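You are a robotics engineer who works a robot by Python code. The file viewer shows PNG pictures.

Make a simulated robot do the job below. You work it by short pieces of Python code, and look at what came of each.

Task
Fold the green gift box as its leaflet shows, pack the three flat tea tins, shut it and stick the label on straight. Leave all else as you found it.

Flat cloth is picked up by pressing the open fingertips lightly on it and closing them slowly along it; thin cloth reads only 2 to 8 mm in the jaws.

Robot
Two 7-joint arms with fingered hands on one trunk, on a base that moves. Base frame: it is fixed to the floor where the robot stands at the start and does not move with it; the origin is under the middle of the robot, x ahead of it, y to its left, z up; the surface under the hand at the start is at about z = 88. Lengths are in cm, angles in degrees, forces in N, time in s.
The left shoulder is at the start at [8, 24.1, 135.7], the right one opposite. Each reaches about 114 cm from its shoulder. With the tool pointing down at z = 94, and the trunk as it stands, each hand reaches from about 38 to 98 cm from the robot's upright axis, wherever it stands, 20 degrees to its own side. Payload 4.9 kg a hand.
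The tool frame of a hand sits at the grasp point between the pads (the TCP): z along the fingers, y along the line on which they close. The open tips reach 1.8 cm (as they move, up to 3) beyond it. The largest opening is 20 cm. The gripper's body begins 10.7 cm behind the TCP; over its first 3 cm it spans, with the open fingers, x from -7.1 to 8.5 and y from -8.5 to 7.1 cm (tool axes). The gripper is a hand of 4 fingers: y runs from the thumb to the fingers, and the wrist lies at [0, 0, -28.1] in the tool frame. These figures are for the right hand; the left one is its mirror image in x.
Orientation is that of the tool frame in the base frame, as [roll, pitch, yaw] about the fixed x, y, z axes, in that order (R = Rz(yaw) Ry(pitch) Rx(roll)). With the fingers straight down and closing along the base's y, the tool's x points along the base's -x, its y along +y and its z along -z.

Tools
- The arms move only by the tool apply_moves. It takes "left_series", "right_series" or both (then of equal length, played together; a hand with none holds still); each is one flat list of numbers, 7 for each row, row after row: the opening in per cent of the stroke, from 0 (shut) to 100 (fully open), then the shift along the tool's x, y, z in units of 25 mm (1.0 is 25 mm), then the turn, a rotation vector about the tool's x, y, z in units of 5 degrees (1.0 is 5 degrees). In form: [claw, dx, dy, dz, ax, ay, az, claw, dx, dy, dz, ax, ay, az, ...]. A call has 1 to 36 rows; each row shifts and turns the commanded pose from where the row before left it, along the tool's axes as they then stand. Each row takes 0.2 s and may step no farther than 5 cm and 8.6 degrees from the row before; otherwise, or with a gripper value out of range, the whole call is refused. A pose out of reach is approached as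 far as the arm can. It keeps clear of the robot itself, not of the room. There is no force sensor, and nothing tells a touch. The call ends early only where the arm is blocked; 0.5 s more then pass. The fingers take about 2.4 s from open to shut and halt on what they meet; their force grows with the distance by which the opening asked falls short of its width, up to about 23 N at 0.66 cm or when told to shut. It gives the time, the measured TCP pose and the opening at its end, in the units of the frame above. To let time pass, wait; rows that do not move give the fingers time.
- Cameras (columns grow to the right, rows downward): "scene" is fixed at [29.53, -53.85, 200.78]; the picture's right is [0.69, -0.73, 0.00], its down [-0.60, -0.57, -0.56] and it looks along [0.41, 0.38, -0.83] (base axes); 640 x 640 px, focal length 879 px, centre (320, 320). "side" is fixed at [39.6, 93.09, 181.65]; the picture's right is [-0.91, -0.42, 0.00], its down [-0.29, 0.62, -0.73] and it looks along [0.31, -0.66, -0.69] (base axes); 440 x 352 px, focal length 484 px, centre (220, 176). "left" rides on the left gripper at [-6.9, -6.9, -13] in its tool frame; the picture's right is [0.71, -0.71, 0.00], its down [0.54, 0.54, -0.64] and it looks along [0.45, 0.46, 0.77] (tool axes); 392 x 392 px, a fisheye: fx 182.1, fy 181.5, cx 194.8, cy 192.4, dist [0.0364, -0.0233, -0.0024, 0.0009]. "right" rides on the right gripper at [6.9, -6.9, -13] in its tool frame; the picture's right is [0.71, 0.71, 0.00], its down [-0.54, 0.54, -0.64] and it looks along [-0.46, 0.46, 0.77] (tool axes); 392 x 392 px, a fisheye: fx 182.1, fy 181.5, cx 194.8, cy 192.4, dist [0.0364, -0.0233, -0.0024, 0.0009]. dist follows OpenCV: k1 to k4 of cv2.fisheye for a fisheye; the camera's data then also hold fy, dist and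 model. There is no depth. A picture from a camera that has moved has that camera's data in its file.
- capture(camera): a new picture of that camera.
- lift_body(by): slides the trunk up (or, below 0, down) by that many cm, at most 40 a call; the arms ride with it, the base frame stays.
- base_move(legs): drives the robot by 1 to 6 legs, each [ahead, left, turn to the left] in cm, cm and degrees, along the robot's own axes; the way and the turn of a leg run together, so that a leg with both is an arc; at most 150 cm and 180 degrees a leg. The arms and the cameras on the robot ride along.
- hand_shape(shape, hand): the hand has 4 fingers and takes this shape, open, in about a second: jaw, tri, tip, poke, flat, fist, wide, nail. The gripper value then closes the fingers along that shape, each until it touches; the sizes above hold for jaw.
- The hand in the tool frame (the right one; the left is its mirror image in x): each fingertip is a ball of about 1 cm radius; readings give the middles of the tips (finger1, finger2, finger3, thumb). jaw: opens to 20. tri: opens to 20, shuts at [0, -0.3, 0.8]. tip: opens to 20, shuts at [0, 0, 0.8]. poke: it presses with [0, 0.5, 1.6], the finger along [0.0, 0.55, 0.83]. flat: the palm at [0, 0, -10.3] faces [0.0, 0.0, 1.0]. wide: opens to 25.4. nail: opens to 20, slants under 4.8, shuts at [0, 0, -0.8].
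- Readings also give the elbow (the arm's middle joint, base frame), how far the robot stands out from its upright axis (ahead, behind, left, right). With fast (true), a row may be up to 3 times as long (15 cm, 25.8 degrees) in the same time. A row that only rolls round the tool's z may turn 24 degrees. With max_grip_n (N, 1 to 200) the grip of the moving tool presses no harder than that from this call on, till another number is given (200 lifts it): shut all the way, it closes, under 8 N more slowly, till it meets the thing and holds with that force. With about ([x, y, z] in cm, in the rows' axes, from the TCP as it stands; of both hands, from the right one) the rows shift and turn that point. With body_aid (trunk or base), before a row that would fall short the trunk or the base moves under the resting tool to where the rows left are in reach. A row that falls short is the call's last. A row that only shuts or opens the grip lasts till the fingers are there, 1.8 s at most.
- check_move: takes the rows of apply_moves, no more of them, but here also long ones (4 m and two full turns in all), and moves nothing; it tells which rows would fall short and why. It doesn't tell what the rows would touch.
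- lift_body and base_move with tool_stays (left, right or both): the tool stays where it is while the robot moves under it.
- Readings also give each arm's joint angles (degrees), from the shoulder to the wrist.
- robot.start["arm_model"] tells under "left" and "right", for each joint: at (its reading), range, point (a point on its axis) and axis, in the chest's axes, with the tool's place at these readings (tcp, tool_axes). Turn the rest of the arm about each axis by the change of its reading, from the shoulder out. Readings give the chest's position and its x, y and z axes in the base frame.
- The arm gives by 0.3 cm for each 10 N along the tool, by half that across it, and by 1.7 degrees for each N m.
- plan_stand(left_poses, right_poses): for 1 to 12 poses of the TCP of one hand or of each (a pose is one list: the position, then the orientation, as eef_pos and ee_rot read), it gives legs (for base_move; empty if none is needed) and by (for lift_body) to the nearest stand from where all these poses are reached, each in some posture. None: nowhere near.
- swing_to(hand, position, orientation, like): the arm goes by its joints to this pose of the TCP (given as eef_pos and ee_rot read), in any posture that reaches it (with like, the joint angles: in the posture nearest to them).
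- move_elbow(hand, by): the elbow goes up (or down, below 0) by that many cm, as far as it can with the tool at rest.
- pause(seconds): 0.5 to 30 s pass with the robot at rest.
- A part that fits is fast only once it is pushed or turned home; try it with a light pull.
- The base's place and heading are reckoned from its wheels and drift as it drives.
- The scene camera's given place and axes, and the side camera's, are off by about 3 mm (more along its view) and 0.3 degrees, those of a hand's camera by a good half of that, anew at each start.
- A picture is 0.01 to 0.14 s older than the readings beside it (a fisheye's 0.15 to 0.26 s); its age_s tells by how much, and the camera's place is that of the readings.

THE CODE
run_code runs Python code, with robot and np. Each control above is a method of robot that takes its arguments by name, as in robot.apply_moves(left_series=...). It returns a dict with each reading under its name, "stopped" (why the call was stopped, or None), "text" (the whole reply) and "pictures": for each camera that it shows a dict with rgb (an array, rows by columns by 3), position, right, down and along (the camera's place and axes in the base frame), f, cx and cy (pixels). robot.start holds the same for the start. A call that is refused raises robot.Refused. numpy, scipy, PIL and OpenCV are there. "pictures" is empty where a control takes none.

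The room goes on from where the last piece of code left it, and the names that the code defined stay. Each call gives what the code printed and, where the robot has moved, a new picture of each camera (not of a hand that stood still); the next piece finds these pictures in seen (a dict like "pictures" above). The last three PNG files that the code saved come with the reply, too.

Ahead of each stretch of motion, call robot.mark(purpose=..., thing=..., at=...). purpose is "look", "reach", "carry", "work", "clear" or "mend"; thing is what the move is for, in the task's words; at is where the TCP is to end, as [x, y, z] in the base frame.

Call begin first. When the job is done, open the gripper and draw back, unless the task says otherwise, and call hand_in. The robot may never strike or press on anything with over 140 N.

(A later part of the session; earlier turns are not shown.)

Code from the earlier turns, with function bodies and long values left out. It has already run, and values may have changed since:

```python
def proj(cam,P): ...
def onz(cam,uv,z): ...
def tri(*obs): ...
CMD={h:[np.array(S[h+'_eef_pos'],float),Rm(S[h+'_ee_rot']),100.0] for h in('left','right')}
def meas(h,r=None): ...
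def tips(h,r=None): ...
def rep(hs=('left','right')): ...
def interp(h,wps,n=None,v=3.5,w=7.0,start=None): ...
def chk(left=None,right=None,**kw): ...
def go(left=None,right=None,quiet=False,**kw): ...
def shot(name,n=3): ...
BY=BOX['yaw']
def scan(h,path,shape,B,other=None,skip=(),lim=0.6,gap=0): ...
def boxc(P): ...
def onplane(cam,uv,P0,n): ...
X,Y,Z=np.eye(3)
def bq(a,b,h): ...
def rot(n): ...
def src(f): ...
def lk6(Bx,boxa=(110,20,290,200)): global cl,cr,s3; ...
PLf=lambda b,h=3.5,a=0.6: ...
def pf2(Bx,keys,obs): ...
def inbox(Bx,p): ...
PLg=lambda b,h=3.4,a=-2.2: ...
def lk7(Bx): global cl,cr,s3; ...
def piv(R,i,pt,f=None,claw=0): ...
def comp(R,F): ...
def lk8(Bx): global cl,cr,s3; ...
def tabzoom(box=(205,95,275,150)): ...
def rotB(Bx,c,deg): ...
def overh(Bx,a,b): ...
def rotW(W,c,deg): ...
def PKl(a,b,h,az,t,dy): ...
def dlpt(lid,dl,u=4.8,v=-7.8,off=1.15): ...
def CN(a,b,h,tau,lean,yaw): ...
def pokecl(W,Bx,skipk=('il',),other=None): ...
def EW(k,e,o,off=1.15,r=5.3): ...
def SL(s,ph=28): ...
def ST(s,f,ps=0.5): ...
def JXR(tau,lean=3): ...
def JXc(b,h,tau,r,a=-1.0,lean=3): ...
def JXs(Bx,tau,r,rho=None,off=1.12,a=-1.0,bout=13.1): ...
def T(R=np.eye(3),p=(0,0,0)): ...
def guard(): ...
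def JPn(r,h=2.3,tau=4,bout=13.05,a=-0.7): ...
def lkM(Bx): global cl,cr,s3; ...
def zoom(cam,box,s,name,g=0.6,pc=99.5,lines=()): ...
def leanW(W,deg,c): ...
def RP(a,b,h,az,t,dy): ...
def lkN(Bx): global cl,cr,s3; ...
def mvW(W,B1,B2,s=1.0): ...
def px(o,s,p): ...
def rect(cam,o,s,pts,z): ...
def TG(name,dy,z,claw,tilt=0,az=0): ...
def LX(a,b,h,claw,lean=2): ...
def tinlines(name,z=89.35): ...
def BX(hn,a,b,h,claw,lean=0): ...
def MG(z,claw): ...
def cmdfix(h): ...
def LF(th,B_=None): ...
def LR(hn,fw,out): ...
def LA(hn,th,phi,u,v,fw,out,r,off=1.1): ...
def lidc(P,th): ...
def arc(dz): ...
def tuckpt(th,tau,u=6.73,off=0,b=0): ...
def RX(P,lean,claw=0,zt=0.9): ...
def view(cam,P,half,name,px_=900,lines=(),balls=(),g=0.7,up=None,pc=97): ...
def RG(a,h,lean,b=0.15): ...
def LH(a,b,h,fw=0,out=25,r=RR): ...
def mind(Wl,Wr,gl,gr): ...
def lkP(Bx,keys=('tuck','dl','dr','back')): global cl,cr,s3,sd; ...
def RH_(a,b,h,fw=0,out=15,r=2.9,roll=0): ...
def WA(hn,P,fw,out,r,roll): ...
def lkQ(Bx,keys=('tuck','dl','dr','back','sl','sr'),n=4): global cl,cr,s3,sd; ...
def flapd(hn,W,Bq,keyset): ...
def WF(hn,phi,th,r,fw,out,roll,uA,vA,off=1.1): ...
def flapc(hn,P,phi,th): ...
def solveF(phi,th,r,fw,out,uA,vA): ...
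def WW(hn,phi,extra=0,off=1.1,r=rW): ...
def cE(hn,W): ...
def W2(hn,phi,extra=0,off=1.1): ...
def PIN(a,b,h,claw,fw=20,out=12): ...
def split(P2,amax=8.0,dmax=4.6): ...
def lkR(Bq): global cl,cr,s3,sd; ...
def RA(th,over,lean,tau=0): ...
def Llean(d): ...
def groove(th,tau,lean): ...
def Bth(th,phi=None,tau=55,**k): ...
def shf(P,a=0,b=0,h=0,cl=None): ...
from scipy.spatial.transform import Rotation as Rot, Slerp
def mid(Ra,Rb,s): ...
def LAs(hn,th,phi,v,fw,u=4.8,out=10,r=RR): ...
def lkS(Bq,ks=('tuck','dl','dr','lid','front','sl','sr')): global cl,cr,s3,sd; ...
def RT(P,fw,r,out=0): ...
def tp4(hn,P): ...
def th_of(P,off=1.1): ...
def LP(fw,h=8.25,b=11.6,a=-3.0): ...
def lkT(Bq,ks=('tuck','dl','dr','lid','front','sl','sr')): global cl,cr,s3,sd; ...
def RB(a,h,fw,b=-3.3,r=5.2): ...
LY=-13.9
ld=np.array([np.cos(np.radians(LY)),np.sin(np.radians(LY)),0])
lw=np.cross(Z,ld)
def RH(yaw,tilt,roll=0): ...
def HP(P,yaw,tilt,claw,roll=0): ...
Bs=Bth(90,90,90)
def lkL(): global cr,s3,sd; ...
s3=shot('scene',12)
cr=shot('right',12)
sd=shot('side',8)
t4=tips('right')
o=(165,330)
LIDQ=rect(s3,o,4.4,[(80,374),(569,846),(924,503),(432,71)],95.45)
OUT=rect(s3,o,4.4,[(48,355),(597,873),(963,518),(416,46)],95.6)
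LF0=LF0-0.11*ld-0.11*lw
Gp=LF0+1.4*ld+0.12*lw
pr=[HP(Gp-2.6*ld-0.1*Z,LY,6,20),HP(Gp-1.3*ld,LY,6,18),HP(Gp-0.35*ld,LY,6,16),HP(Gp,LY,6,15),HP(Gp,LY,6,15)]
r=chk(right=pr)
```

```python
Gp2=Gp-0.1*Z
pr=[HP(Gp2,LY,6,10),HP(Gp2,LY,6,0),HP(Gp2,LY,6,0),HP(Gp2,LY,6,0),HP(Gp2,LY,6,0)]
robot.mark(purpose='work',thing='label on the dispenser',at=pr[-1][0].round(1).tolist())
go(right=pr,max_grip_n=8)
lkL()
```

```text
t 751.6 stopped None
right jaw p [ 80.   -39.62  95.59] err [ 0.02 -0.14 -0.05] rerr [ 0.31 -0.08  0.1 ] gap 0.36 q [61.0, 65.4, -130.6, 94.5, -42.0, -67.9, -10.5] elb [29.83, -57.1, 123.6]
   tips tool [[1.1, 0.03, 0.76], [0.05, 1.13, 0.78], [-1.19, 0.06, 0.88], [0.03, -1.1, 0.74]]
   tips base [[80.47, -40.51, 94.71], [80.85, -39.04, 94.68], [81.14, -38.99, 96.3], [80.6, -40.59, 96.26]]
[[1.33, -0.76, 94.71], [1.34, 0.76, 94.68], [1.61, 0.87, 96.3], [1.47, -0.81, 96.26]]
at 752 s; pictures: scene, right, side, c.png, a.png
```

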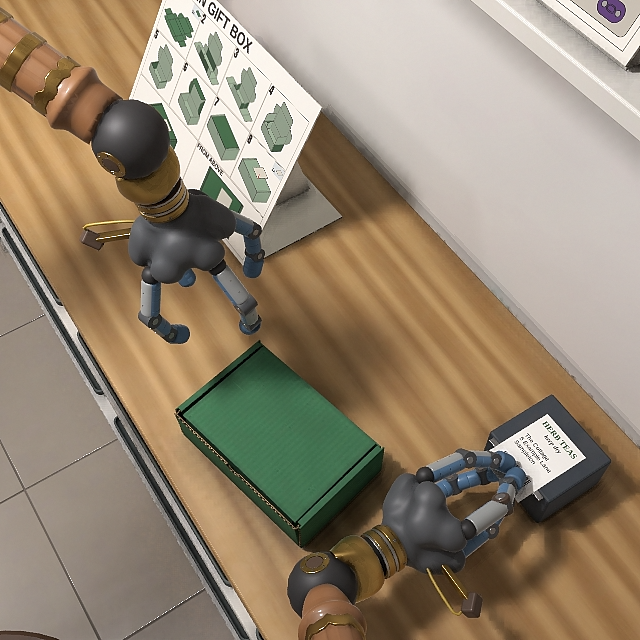

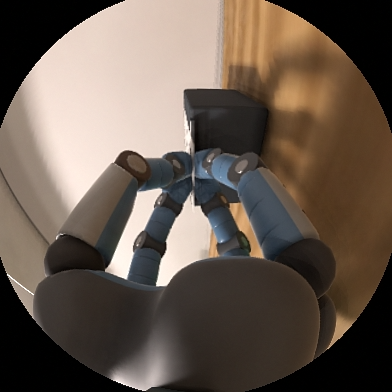

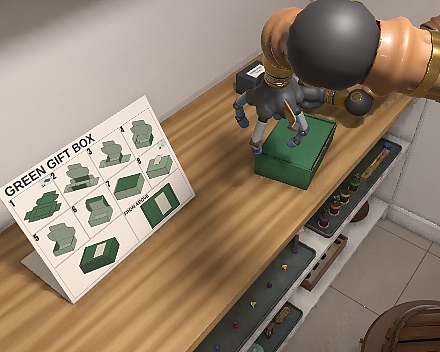

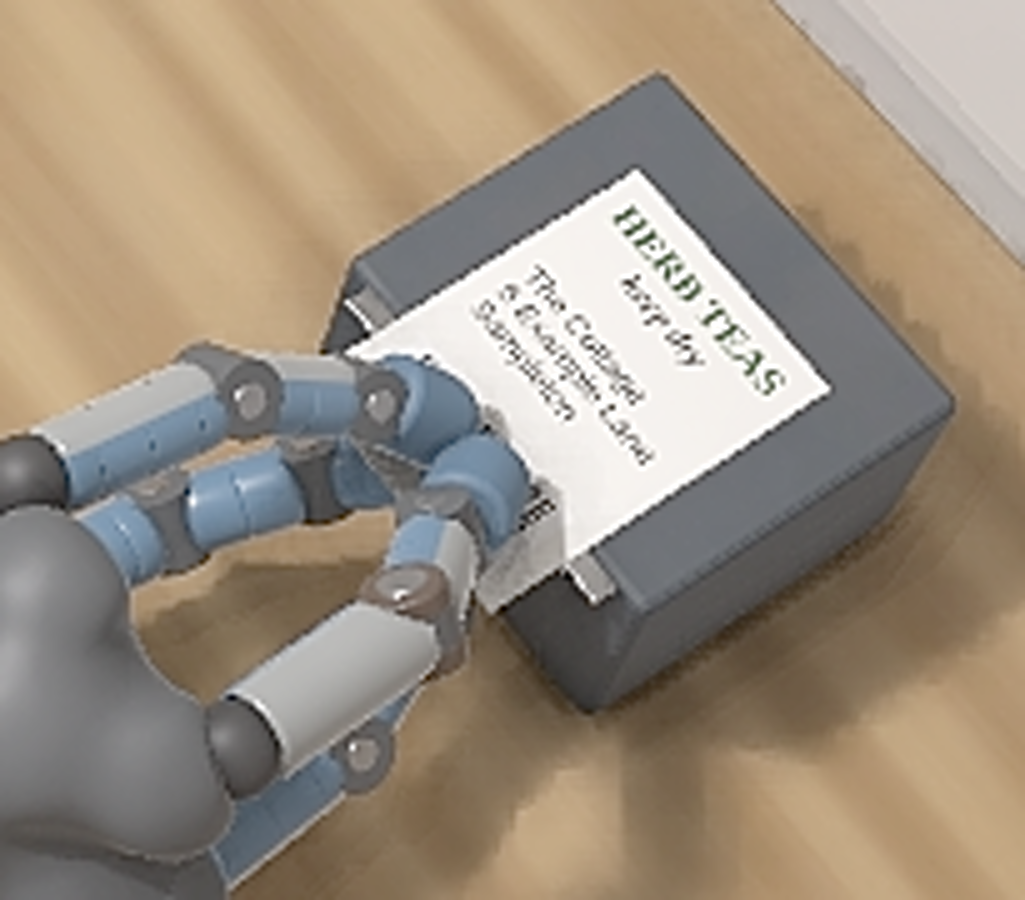

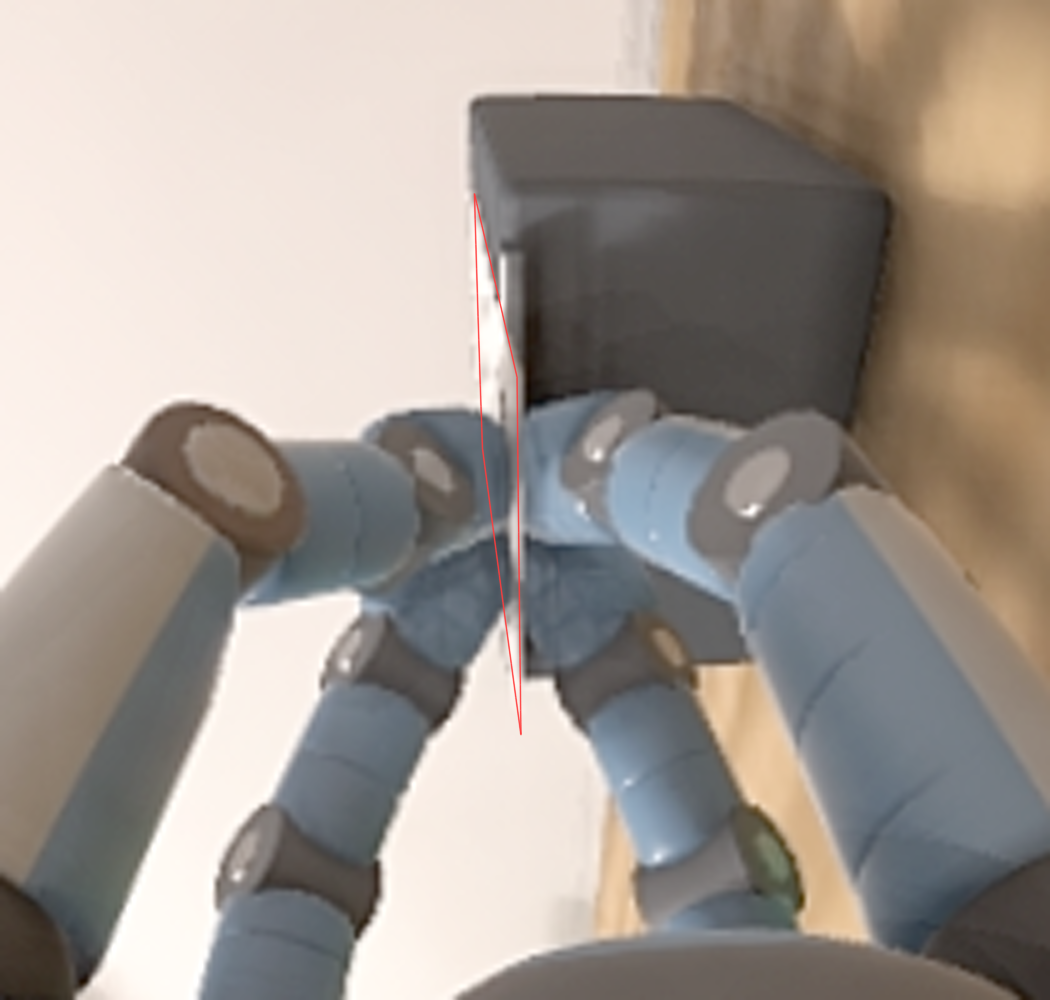

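```python
pr=[HP(Gp2-d*ld+z*Z,LY,6,0) for d,z in [(0.15,0.1),(0.45,0.3),(0.9,0.55),(1.5,0.85),(2.1,1.15),(2.5,1.35)]]
robot.mark(purpose='carry',thing='label',at=pr[-1][0].round(1).tolist())
go(right=pr)
lkL()
```

```text
t 753.3 stopped None
right jaw p [ 77.48 -38.85  97.  ] err [-0.08  0.03  0.01] rerr [ 0.33 -0.01  0.07] gap 0.29 q [63.4, 66.2, -131.8, 100.0, -41.9, -70.4, -12.8] elb [28.73, -58.27, 124.16]
   tips tool [[1.12, 0.16, 0.78], [0.01, 1.25, 0.9], [-1.11, 0.02, 0.77], [0.03, -1.1, 0.74]]
   tips base [[77.98, -39.67, 96.01], [78.47, -38.18, 96.02], [78.49, -38.28, 97.69], [78.08, -39.82, 97.67]]
[[-1.3, -0.54, 96.01], [-1.18, 1.01, 96.02], [-1.13, 0.93, 97.69], [-1.16, -0.67, 97.67]]
at 753 s; pictures: scene, right, side, c.png, a.png
```

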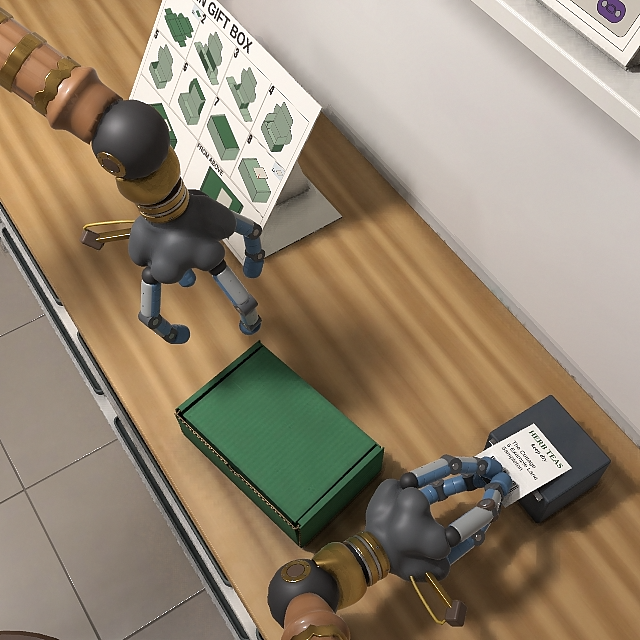

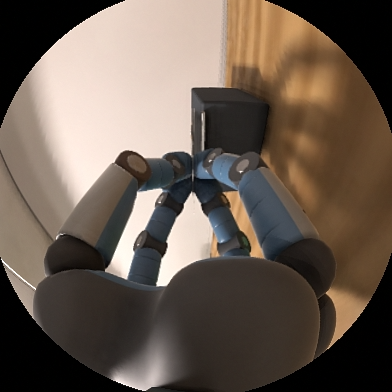

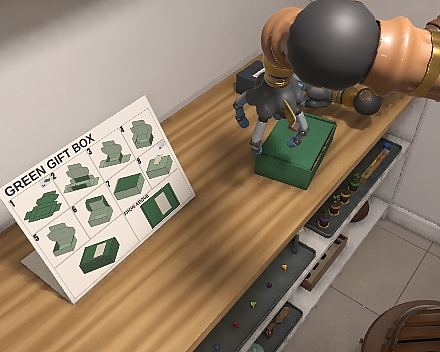

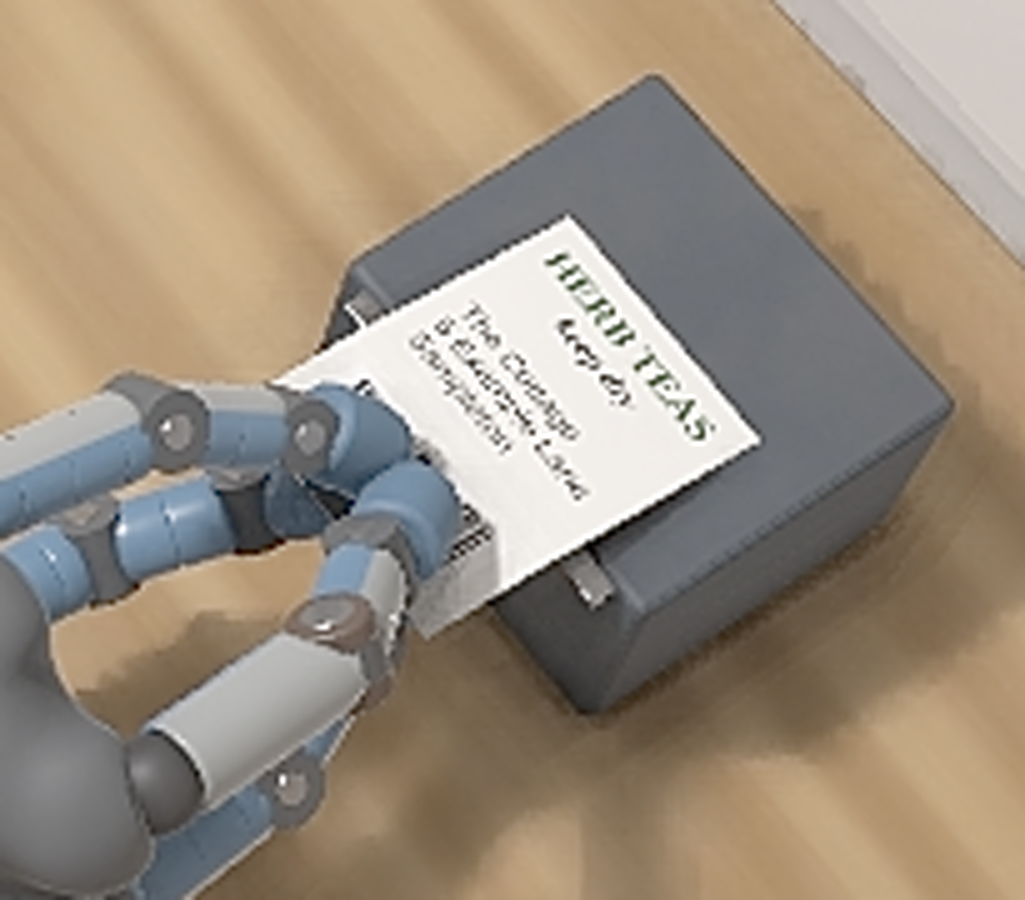

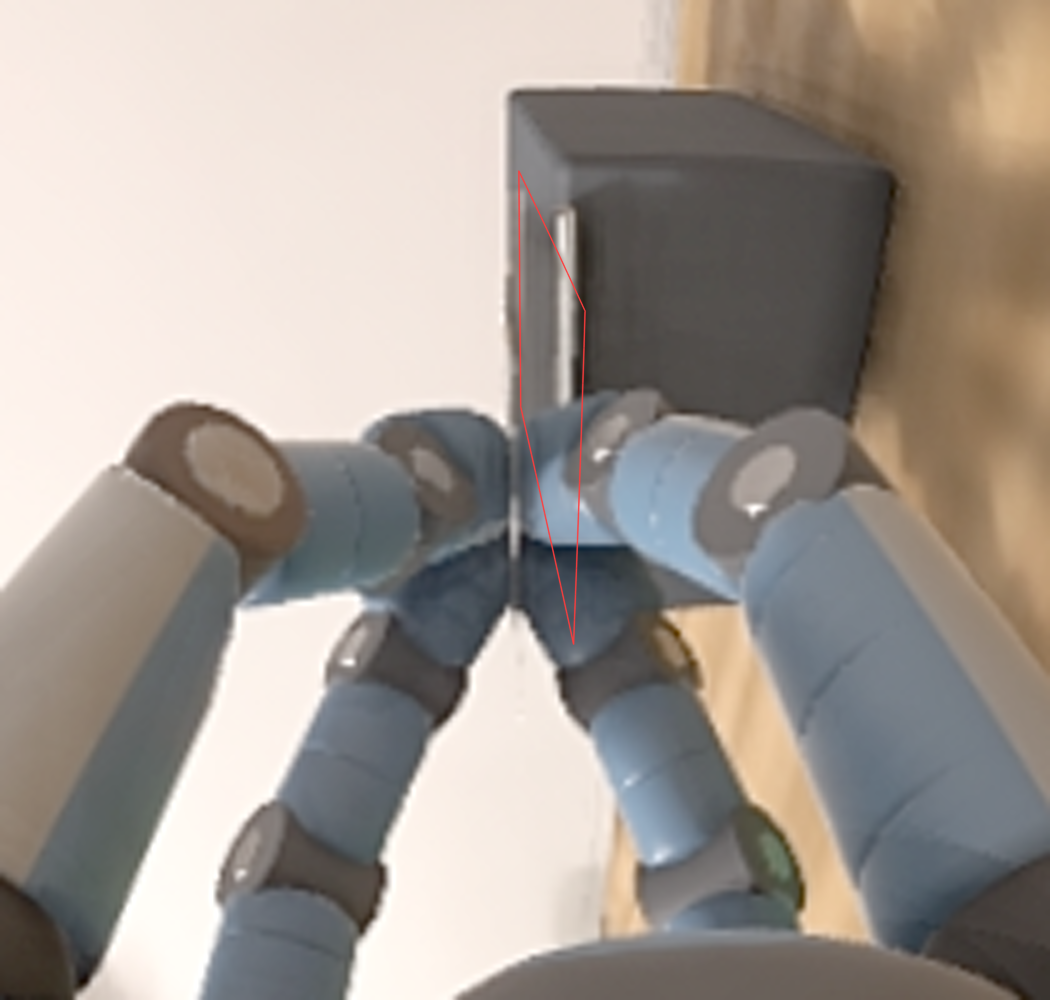

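```python
def labpts(P,yawoff=0,dback=1.45):
    """label corners FL,FR,BR,BL for a hand pose"""
    c=P[0]+P[1]@np.array([0,0,0.8]); zz=P[1][:,2]; lft=P[1]@np.array([-1,1,0])/np.sqrt(2)
    t=np.radians(yawoff); z2=zz*np.cos(t)+lft*np.sin(t); l2=lft*np.cos(t)-zz*np.sin(t)
    return np.array([c-dback*z2+3.83*l2,c-dback*z2-3.83*l2,c+(11.55-dback)*z2-3.83*l2,c+(11.55-dback)*z2+3.83*l2])
ps=[(427,637),(762,440),(569,214)]
Pm=meas('right') if False else None
Lp=labpts(CMD['right'])
print([((proj(s3,p)+0.5-np.array([420,380]))*5).round(0).tolist() for p in Lp])
nrm=CMD['right'][1]@np.array([-1,-1,0])/np.sqrt(2); cen=np.mean(tips('right'),0)
Q=[onplane(s3,px((420,380),5,p),cen,nrm) for p in ps]; print(np.round(Q,2))
print('yaw side',np.degrees(np.arctan2(*(Q[1]-Q[0])[1::-1])),'yaw back',np.degrees(np.arctan2(*(Q[2]-Q[1])[1::-1]))-90,np.linalg.norm(Q[1]-Q[0]),np.linalg.norm(Q[2]-Q[1]))
HOV=HP(bq(-4.06,-2.28,12.2),BY+1.5,16,0)
c1=CMD['right']
wr=[shf(HP(Gp2-5*ld+5*Z,LY+1,7,0)),[np.array([66.5,-27,103.0]),mid(c1[1],HOV[1],0.55),0],shf(HOV,0.2,-1.5,1.0),HOV]
pr=interp('right',wr,v=2.6,w=5)
for P in pr: print(P[0].round(1),labpts(P)[:,2].min().round(1),round(float(mind(CMD['left'],P,10.4,0.8)[0]),1))
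scan('right',pr,'jaw',Bs,gap=0.8,lim=1.2)
r=chk(right=pr)
```

```text
[[234.0, 404.0], [425.0, 642.0], [760.0, 432.0], [566.0, 210.0]]
[[ 76.2  -42.39  96.97]
 [ 87.04 -45.37  95.79]
 [ 89.   -37.89  95.78]]
yaw side -15.361159113244272 yaw back -14.69047672430571 11.30958060151913 7.729302198284649
[ 77.  -38.8  98.1] 96.9 23.6
[ 75.8 -38.5 100. ] 98.8 23.3
[ 74.6 -38.  100.9] 99.6 23.1
[ 73.3 -37.  101.5] 100.0 22.5
[ 72.  -35.4 102. ] 100.4 21.6
[ 70.6 -33.5 102.4] 100.6 20.5
[ 69.3 -31.4 102.7] 100.8 19.3
[ 68.  -29.3 102.9] 100.9 18.4
[ 66.8 -27.4 103. ] 100.8 17.6
[ 65.5 -25.6 103. ] 100.7 16.5
[ 64.1 -23.8 102.8] 100.4 15.5
[ 62.8 -21.9 102.6] 100.0 14.8
[ 61.6 -20.1 102.3] 99.5 14.1
[ 60.8 -18.2 101.8] 98.9 13.1
[ 60.4 -16.4 101.2] 98.2 12.1
[ 60.3 -15.5 100.5] 97.5 11.7
every row is in reach
right fingertips at the last pose, as now bent (base frame): [[60.9, -16.2, 99.5], [60.9, -14.7, 99.4], [61.3, -14.7, 101.0], [61.3, -16.3, 101.0]]
at 753 s; pictures: scene, side
```

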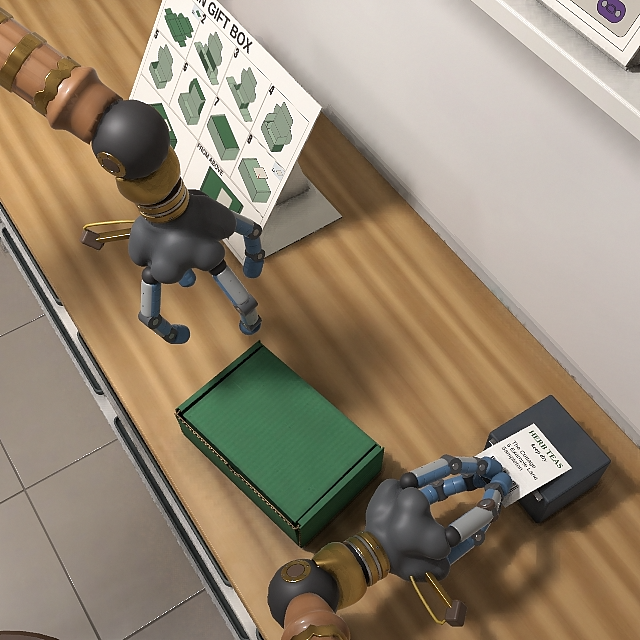

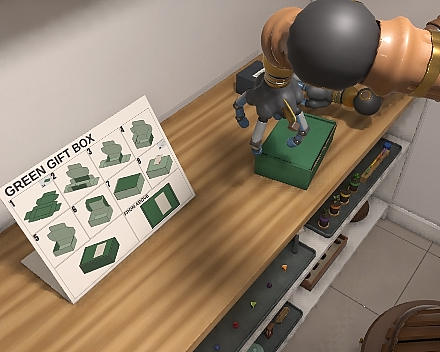

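```python
robot.mark(purpose='carry',thing='label',at=HOV[0].round(1).tolist())
pr_rest=pr[6:]
go(right=pr[:6])
s3=shot('scene',6); cr=shot('right',6); cl=shot('left',6)
Lp=labpts(CMD['right'],-1.1); Ln=[np.r_[Lp,Lp[:1]]]
zoom(s3,(360,330,580,530),4.5,'c.png',lines=Ln); zoom(cr,(120,70,270,240),6,'a.png'); zoom(cl,(70,170,200,280),7,'b.png',lines=Ln)
```

```text
t 755.0 stopped None
right jaw p [ 70.52 -33.73 102.36] err [-0.11 -0.21 -0.06] rerr [-0.05 -0.08 -0.29] gap 0.43 q [67.9, 70.7, -134.3, 117.9, -38.7, -74.6, -21.4] elb [26.4, -60.96, 127.02]
   tips tool [[1.08, 0.03, 0.86], [-0.02, 1.14, 0.79], [-1.11, 0.02, 0.77], [0.04, -1.1, 0.74]]
   tips base [[71.11, -34.59, 101.45], [71.3, -33.03, 101.45], [71.53, -33.09, 102.99], [71.22, -34.66, 102.98]]
at 755 s; pictures: scene, right, side, c.png, a.png, b.png
```

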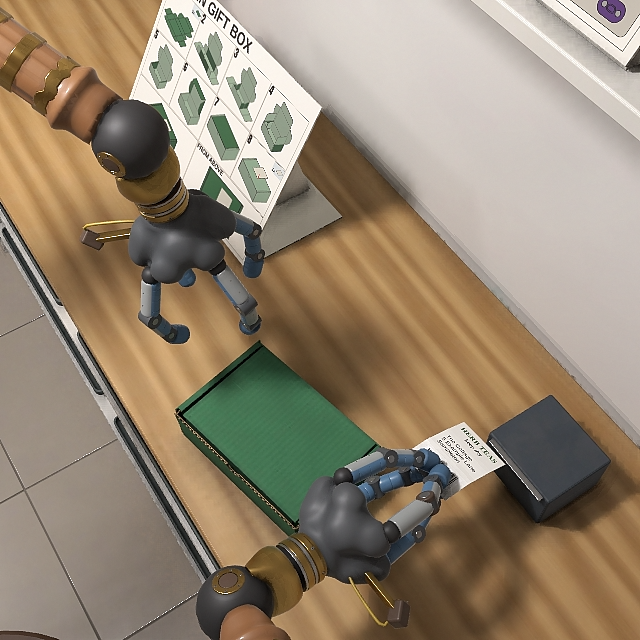

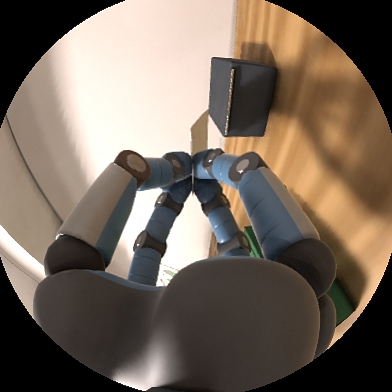

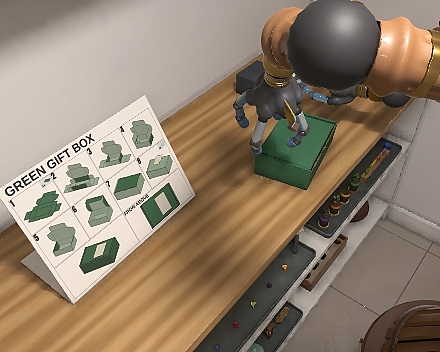

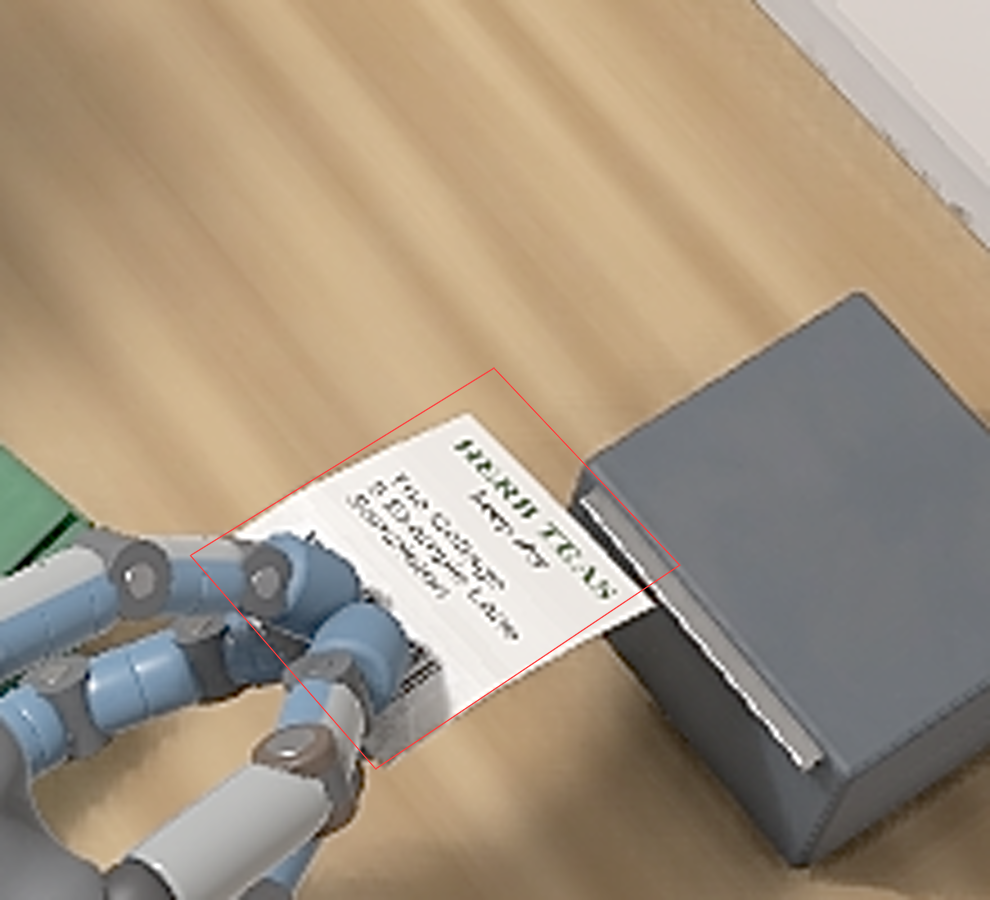

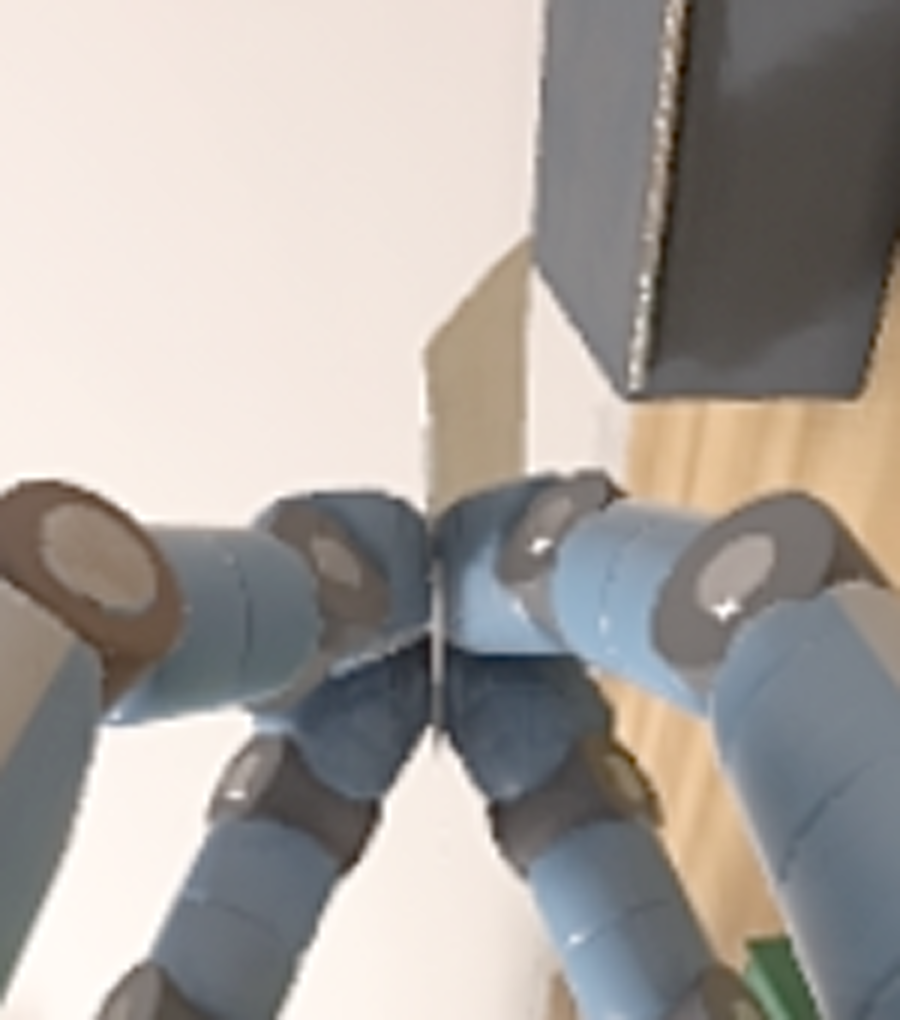

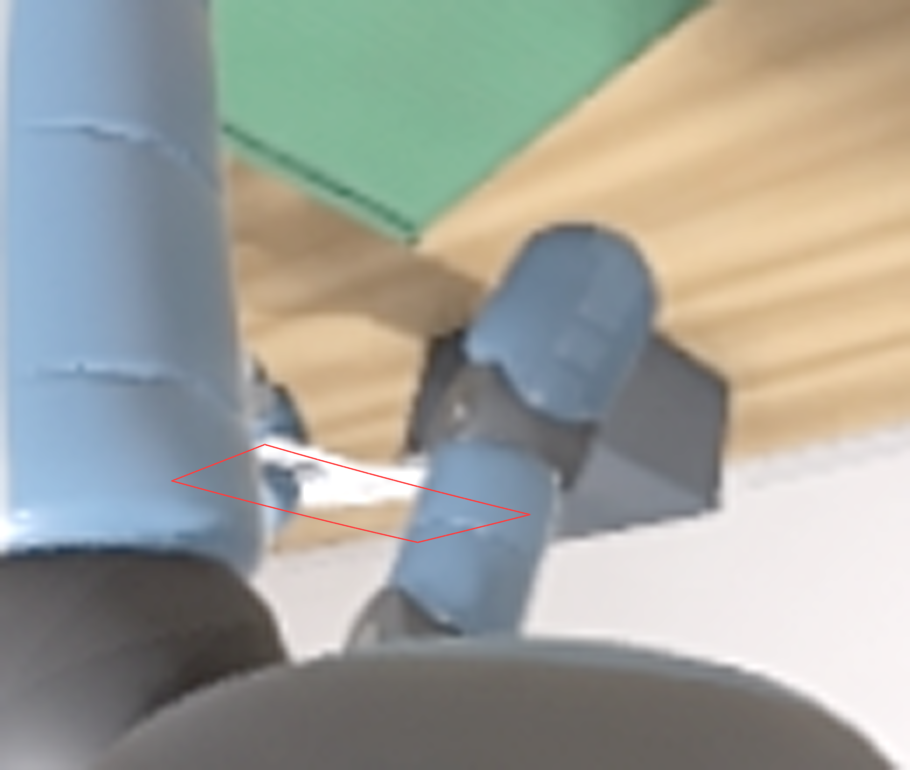

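```python
cen=np.mean(tips('right'),0); Rm=CMD['right'][1]; zz=Rm[:,2]; lft=Rm@np.array([-1,1,0])/np.sqrt(2); upv=np.cross(zz,lft)
def hc(p): return np.array([(p-cen)@zz,(p-cen)@lft,(p-cen)@upv]).round(2)
p,e=tri((s3,px((360,330),4.5,(657,606))),(cr,px((120,70),6,(530,235)))); print('BR',p.round(2),np.round(e,2),hc(p),'tilt',np.degrees(np.arcsin(-zz[2])))
for nm,q,side in [('BR',(657,606),-3.83),('BL',(469,412),3.83),('FR',(373,765),-3.83)]:
    print(nm,hc(onplane(s3,px((360,330),4.5,q),cen+side*lft,lft)))
from scipy.optimize import minimize
def strip(tilt,H=None,g=1.0,L=10.15,N=16,x0=None):
    ds=L/N; t0=np.radians(tilt)
    def shape(a):
        x=np.r_[0,np.cumsum(ds*np.cos(a))]; z=np.r_[0,-np.cumsum(ds*np.sin(a))]; return x,z
    def E(a):
        x,z=shape(a); d=np.diff(np.r_[t0,a]); w=np.r_[2,np.ones(N-1)]
        e=0.5*np.sum(w*d*d)/ds+g*np.sum((z[1:]+z[:-1])/2)*ds
        if H is not None: e+=5*np.sum(np.minimum(z+H,0)**2)
        return e*100
    r=minimize(E,np.full(N,t0),method='BFGS'); x,z=shape(r.x); return x,z,np.degrees(r.x)
tl=np.degrees(np.arcsin(-zz[2]))
for g in (0.0012,0.0016,0.002):
    x,z,a=strip(tl,None,g); t=np.radians(tl); print(g,round(x[-1]*np.cos(t)-z[-1]*np.sin(t),2),round(x[-1]*np.sin(t)+z[-1]*np.cos(t),2),a[-1].round(1))
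```

```text
BR [ 79.91 -39.24  99.04] [0.04 0.04] [ 9.77 -3.92 -1.63] tilt 9.323745597433641
BR [10.13 -3.83 -2.14]
BL [ 9.98  3.83 -1.96]
FR [-2.2  -3.83  1.46]
0.0012 10.02 -1.51 20.7
0.0016 9.93 -1.97 24.2
0.002 9.82 -2.41 27.6
at 755 s; pictures: none, as the robot has not moved
```

```python
GG=0.0015
for tl_,H in [(10,None),(10,3.6),(13,3.3),(16,3.0),(19,2.7),(22,2.45),(25,2.3)]:
    x,z,a=strip(tl_,H,GG); print(tl_,H,round(x[-1],2),round(z[-1],2),a[-1].round(1),z[-6:].round(2))
HOV=HP(bq(-3.8,-2.2,12.4),BY+0.9,10,0)
c1=CMD['right']
wr=[[np.array([66.0,-26.5,102.8]),mid(c1[1],HOV[1],0.5),0],shf(HOV,0.3,-2.0,1.0),HOV]
pr=interp('right',wr,v=2.4,w=5)
print([round(P[0][2],1) for P in pr])
scan('right',pr,'jaw',Bs,gap=0.8,lim=1.2)
r=chk(right=pr)
def lkM(ln=()):
    global s3,sd,cr,cl
    s3=shot('scene',12); sd=shot('side',6); cr=shot('right',6); cl=shot('left',6)
    print('R',boxc(np.mean(tips('right'),0)).round(2),'L',[boxc(p).round(2).tolist() for p in tips('left')])
    zoom(s3,(195,340,385,530),5.2,'c.png',lines=ln,pc=99); zoom(cr,(130,70,290,240),6,'a.png',lines=ln); zoom(cl,(70,80,220,230),6.5,'b.png',lines=ln)
TG=np.array([bq(-0.15+da,-2.27+db,7.35) for da,db in [(-5.78,3.83),(-5.78,-3.83),(5.78,-3.83),(5.78,3.83),(-5.78,3.83)]])
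if 'every row' in r['text']:
    robot.mark(purpose='carry',thing='label',at=HOV[0].round(1).tolist())
    go(right=pr)
    lkM([TG])
```

```text
10 None 9.48 -3.55 24.0 [-2.27 -2.52 -2.78 -3.04 -3.29 -3.55]
10 3.6 9.48 -3.55 24.0 [-2.27 -2.52 -2.78 -3.04 -3.29 -3.55]
13 3.3 9.59 -3.3 20.2 [-2.2  -2.42 -2.64 -2.86 -3.08 -3.3 ]
16 3.0 9.7 -3.0 16.0 [-2.11 -2.29 -2.47 -2.65 -2.83 -3.  ]
19 2.7 9.77 -2.7 11.9 [-2.02 -2.16 -2.3  -2.44 -2.57 -2.7 ]
22 2.45 9.82 -2.45 8.2 [-1.96 -2.07 -2.17 -2.27 -2.36 -2.45]
25 2.3 9.83 -2.3 5.4 [-1.95 -2.03 -2.11 -2.18 -2.24 -2.3 ]
[np.float64(102.5), np.float64(102.7), np.float64(102.8), np.float64(102.8), np.float64(102.8), np.float64(102.7), np.float64(102.6), np.float64(102.4), np.float64(102.1), np.float64(101.8), np.float64(101.1), np.float64(100.6)]
every row is in reach
right fingertips at the last pose, as now bent (base frame): [[61.2, -16.2, 99.7], [61.2, -14.6, 99.7], [61.5, -14.7, 101.3], [61.4, -16.2, 101.3]]
t 757.8 stopped None
Traceback (most recent call last):
  File "code486", line 19, in <module>
    go(right=pr)
    ~~^^^^^^^^^^
  File "code7", line 32, in go
    if not quiet: rep(list(P))
                  ~~~^^^^^^^^^
  File "code6", line 22, in rep
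    p,R=meas(h)
        ~~~~^^^
  File "code6", line 12, in meas
    r=r or LAST; return np.array(r[h+'_eef_pos'],float),Rm(r[h+'_ee_rot'])
                                                        ~~^^^^^^^^^^^^^^^^
TypeError: 'numpy.ndarray' object is not callable
at 758 s; pictures: scene, right, side
```

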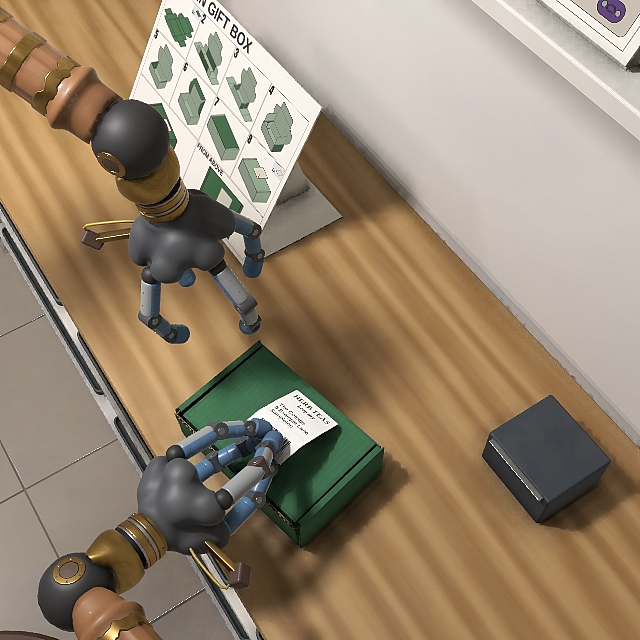

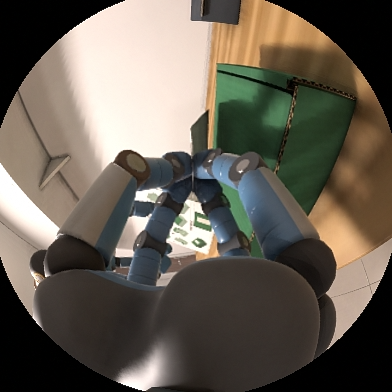

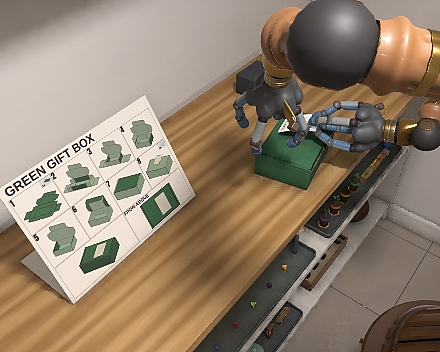

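```python
try: guard()
except Exception as e: print(e)
if not callable(Rm):
    def Rm(e): return Rot.from_euler('xyz',e,degrees=True).as_matrix()
rep(['right']); print(CMD['right'][0],HOV[0])
lkM([TG])
```

```text
restored Rm
restored La
restored A_
restored T4
restored fl
restored PL
restored D
restored R_
t 757.8 stopped None
right jaw p [ 60.6  -15.45 100.56] err [ 0.08 -0.02 -0.08] rerr [-0.1   0.23 -0.44] gap 0.43 q [59.0, 59.1, -140.6, 125.1, -46.3, -86.5, -31.1] elb [29.16, -54.18, 119.25]
   tips tool [[1.08, 0.03, 0.86], [-0.02, 1.14, 0.79], [-1.11, 0.02, 0.77], [0.04, -1.1, 0.74]]
   tips base [[61.3, -16.2, 99.64], [61.24, -14.64, 99.64], [61.5, -14.66, 101.18], [61.45, -16.26, 101.17]]
[ 60.52 -15.43 100.64] [ 60.52 -15.43 100.64]
R [-3.74 -2.21 12.31] L [[-2.32, 14.84, 17.3], [3.72, 8.85, 19.27], [9.81, 14.87, 18.91], [4.0, 20.97, 17.04]]
at 758 s; pictures: c.png, a.png, b.png
```

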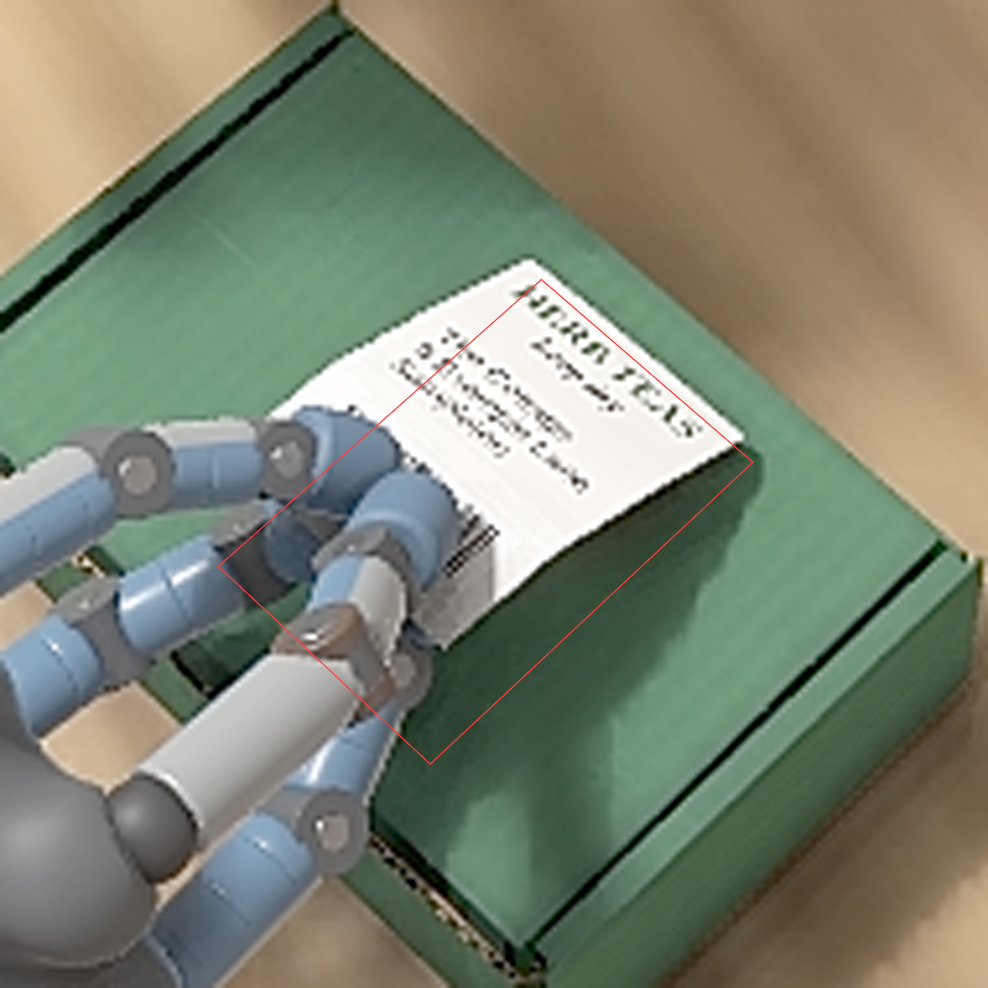

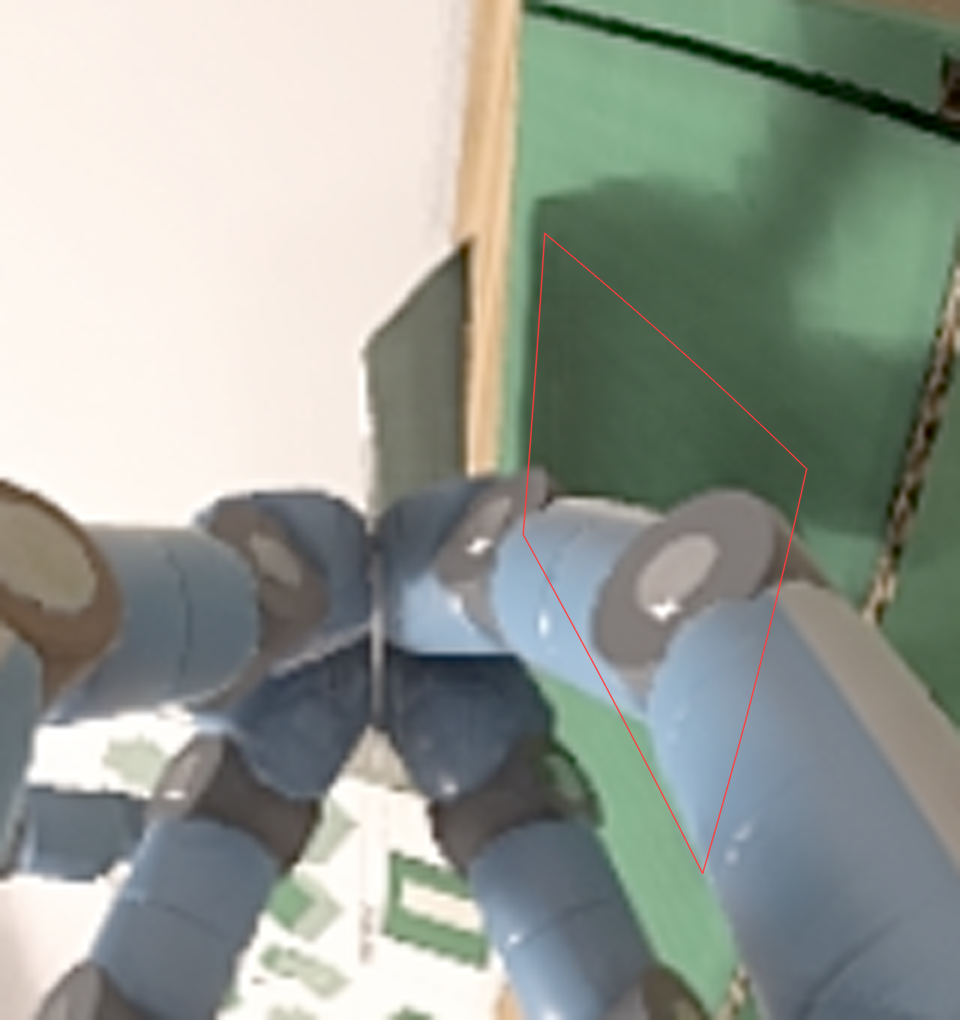

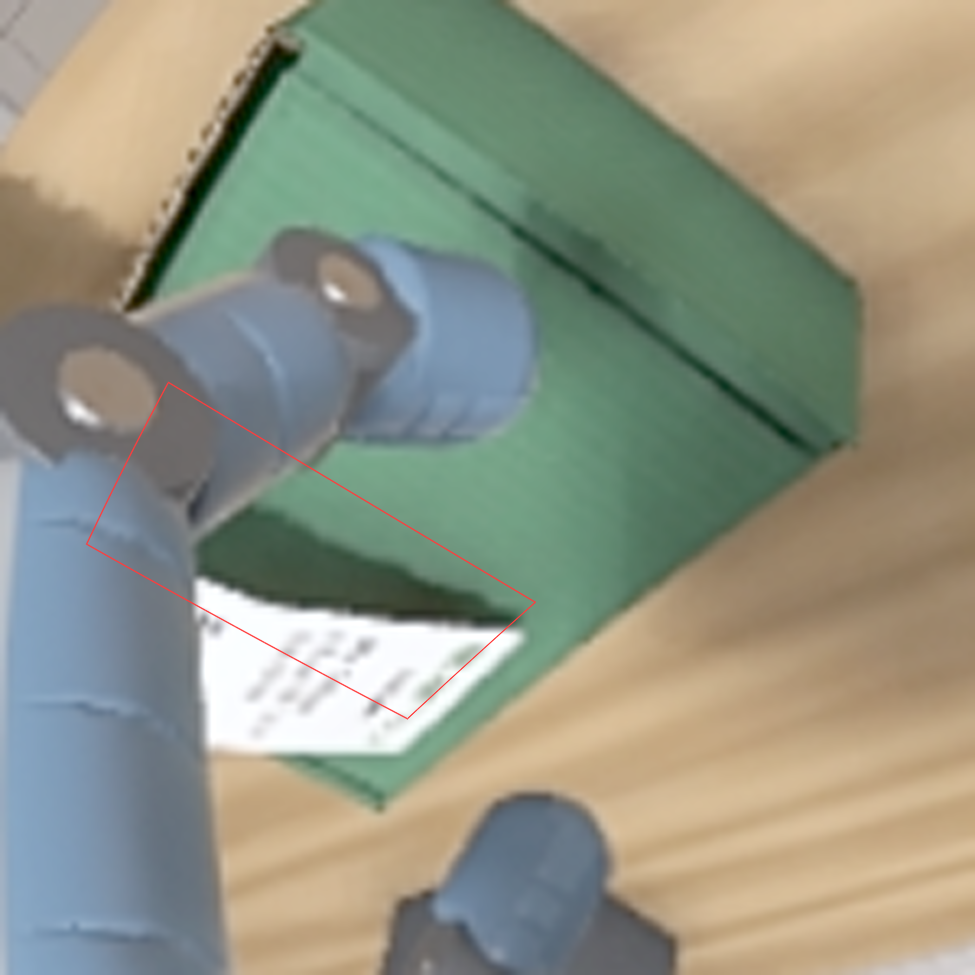

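```python
from scipy.ndimage import map_coordinates
def edgefit(cam,p0,p1,z,w=2.5,n=40,ch=None,sign=0,trim=0.1):
    """sub-pixel edge between image points; returns angle, points on plane z"""
    im=cam['rgb'].astype(float); im=im.mean(2) if ch is None else im@np.array(ch,float)
    p0=np.array(p0,float);p1=np.array(p1,float); d=(p1-p0)/np.linalg.norm(p1-p0); nn=np.array([-d[1],d[0]]); pts=[]
    ss=np.linspace(-w,w,41)
    for t in np.linspace(trim,1-trim,n):
        c=p0+(p1-p0)*t; q=c+ss[:,None]*nn
        v=np.mean([map_coordinates(im,[q[:,1]+k*d[1],q[:,0]+k*d[0]],order=1) for k in (-1,0,1)],0); g=np.gradient(v); g=np.abs(g) if sign==0 else np.maximum(sign*g,0)
        g=np.maximum(g-0.4*g.max(),0); pts.append(c+nn*(g@ss)/g.sum())
    Q=np.array([onz(cam,p,z) for p in pts]); m=Q.mean(0); u=np.linalg.svd(Q-m)[2][0]
    if u@(Q[-1]-Q[0])<0:u=-u
    return np.degrees(np.arctan2(u[1],u[0])),boxc(m).round(2),float(np.std((Q-m)@np.cross(Z,u)).round(3))
oS=(195,340); oL=(70,80)
for nm,a,b in [('BL',(531,258),(526,631)),('BR',(745,441),(399,754)),('box BRo',(981,562),(381,808)),('box BLo',(335,1),(855,441))]:
    p,e=tri((s3,px(oS,5.2,a)),(cl,px(oL,6.5,b))); print(nm,boxc(p).round(2),np.round(e,2))
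print('FR',boxc(onz(s3,px(oS,5.2,(441,650)),88.1+12.55)).round(2))
print('label far',edgefit(s3,px(oS,5.2,(745,441)),px(oS,5.2,(531,258)),88.1+8.6))
print('lid back',edgefit(s3,px(oS,5.2,(940,540)),px(oS,5.2,(352,28)),95.5,ch=(1,-1,0)))
print('box right outer',edgefit(s3,px(oS,5.2,(560,955)),px(oS,5.2,(975,565)),95.6,w=2,sign=-1))
print('lid right gap',edgefit(s3,px(oS,5.2,(530,945)),px(oS,5.2,(940,542)),95.45,w=2,sign=-1))
print('lid left gap',edgefit(s3,px(oS,5.2,(5,330)),px(oS,5.2,(350,33)),95.45,w=2,sign=1))
```

```text
BL [5.48 1.71 8.58] [0.05 0.05]
BR [ 5.55 -5.99  8.75] [0.14 0.14]
box BRo [  7.67 -12.13   7.15] [0.03 0.03]
box BLo [ 7.86 11.74  7.33] [0. 0.]
FR [-5.15 -5.95 12.55]
label far (np.float64(89.95852714418744), array([ 5.5 , -2.17,  8.6 ]), 0.011)
lid back (np.float64(88.69836439536759), array([ 7.59, -0.43,  7.4 ]), 0.01)
box right outer (np.float64(-1.334338980937115), array([ -0.06, -12.15,   7.5 ]), 0.011)
lid right gap (np.float64(-0.8614997823829406), array([ -0.24, -11.01,   7.35]), 0.012)
lid left gap (np.float64(-0.48739489308831124), array([ 1.  , 10.55,  7.35]), 0.008)
at 758 s; pictures: none, as the robot has not moved
```

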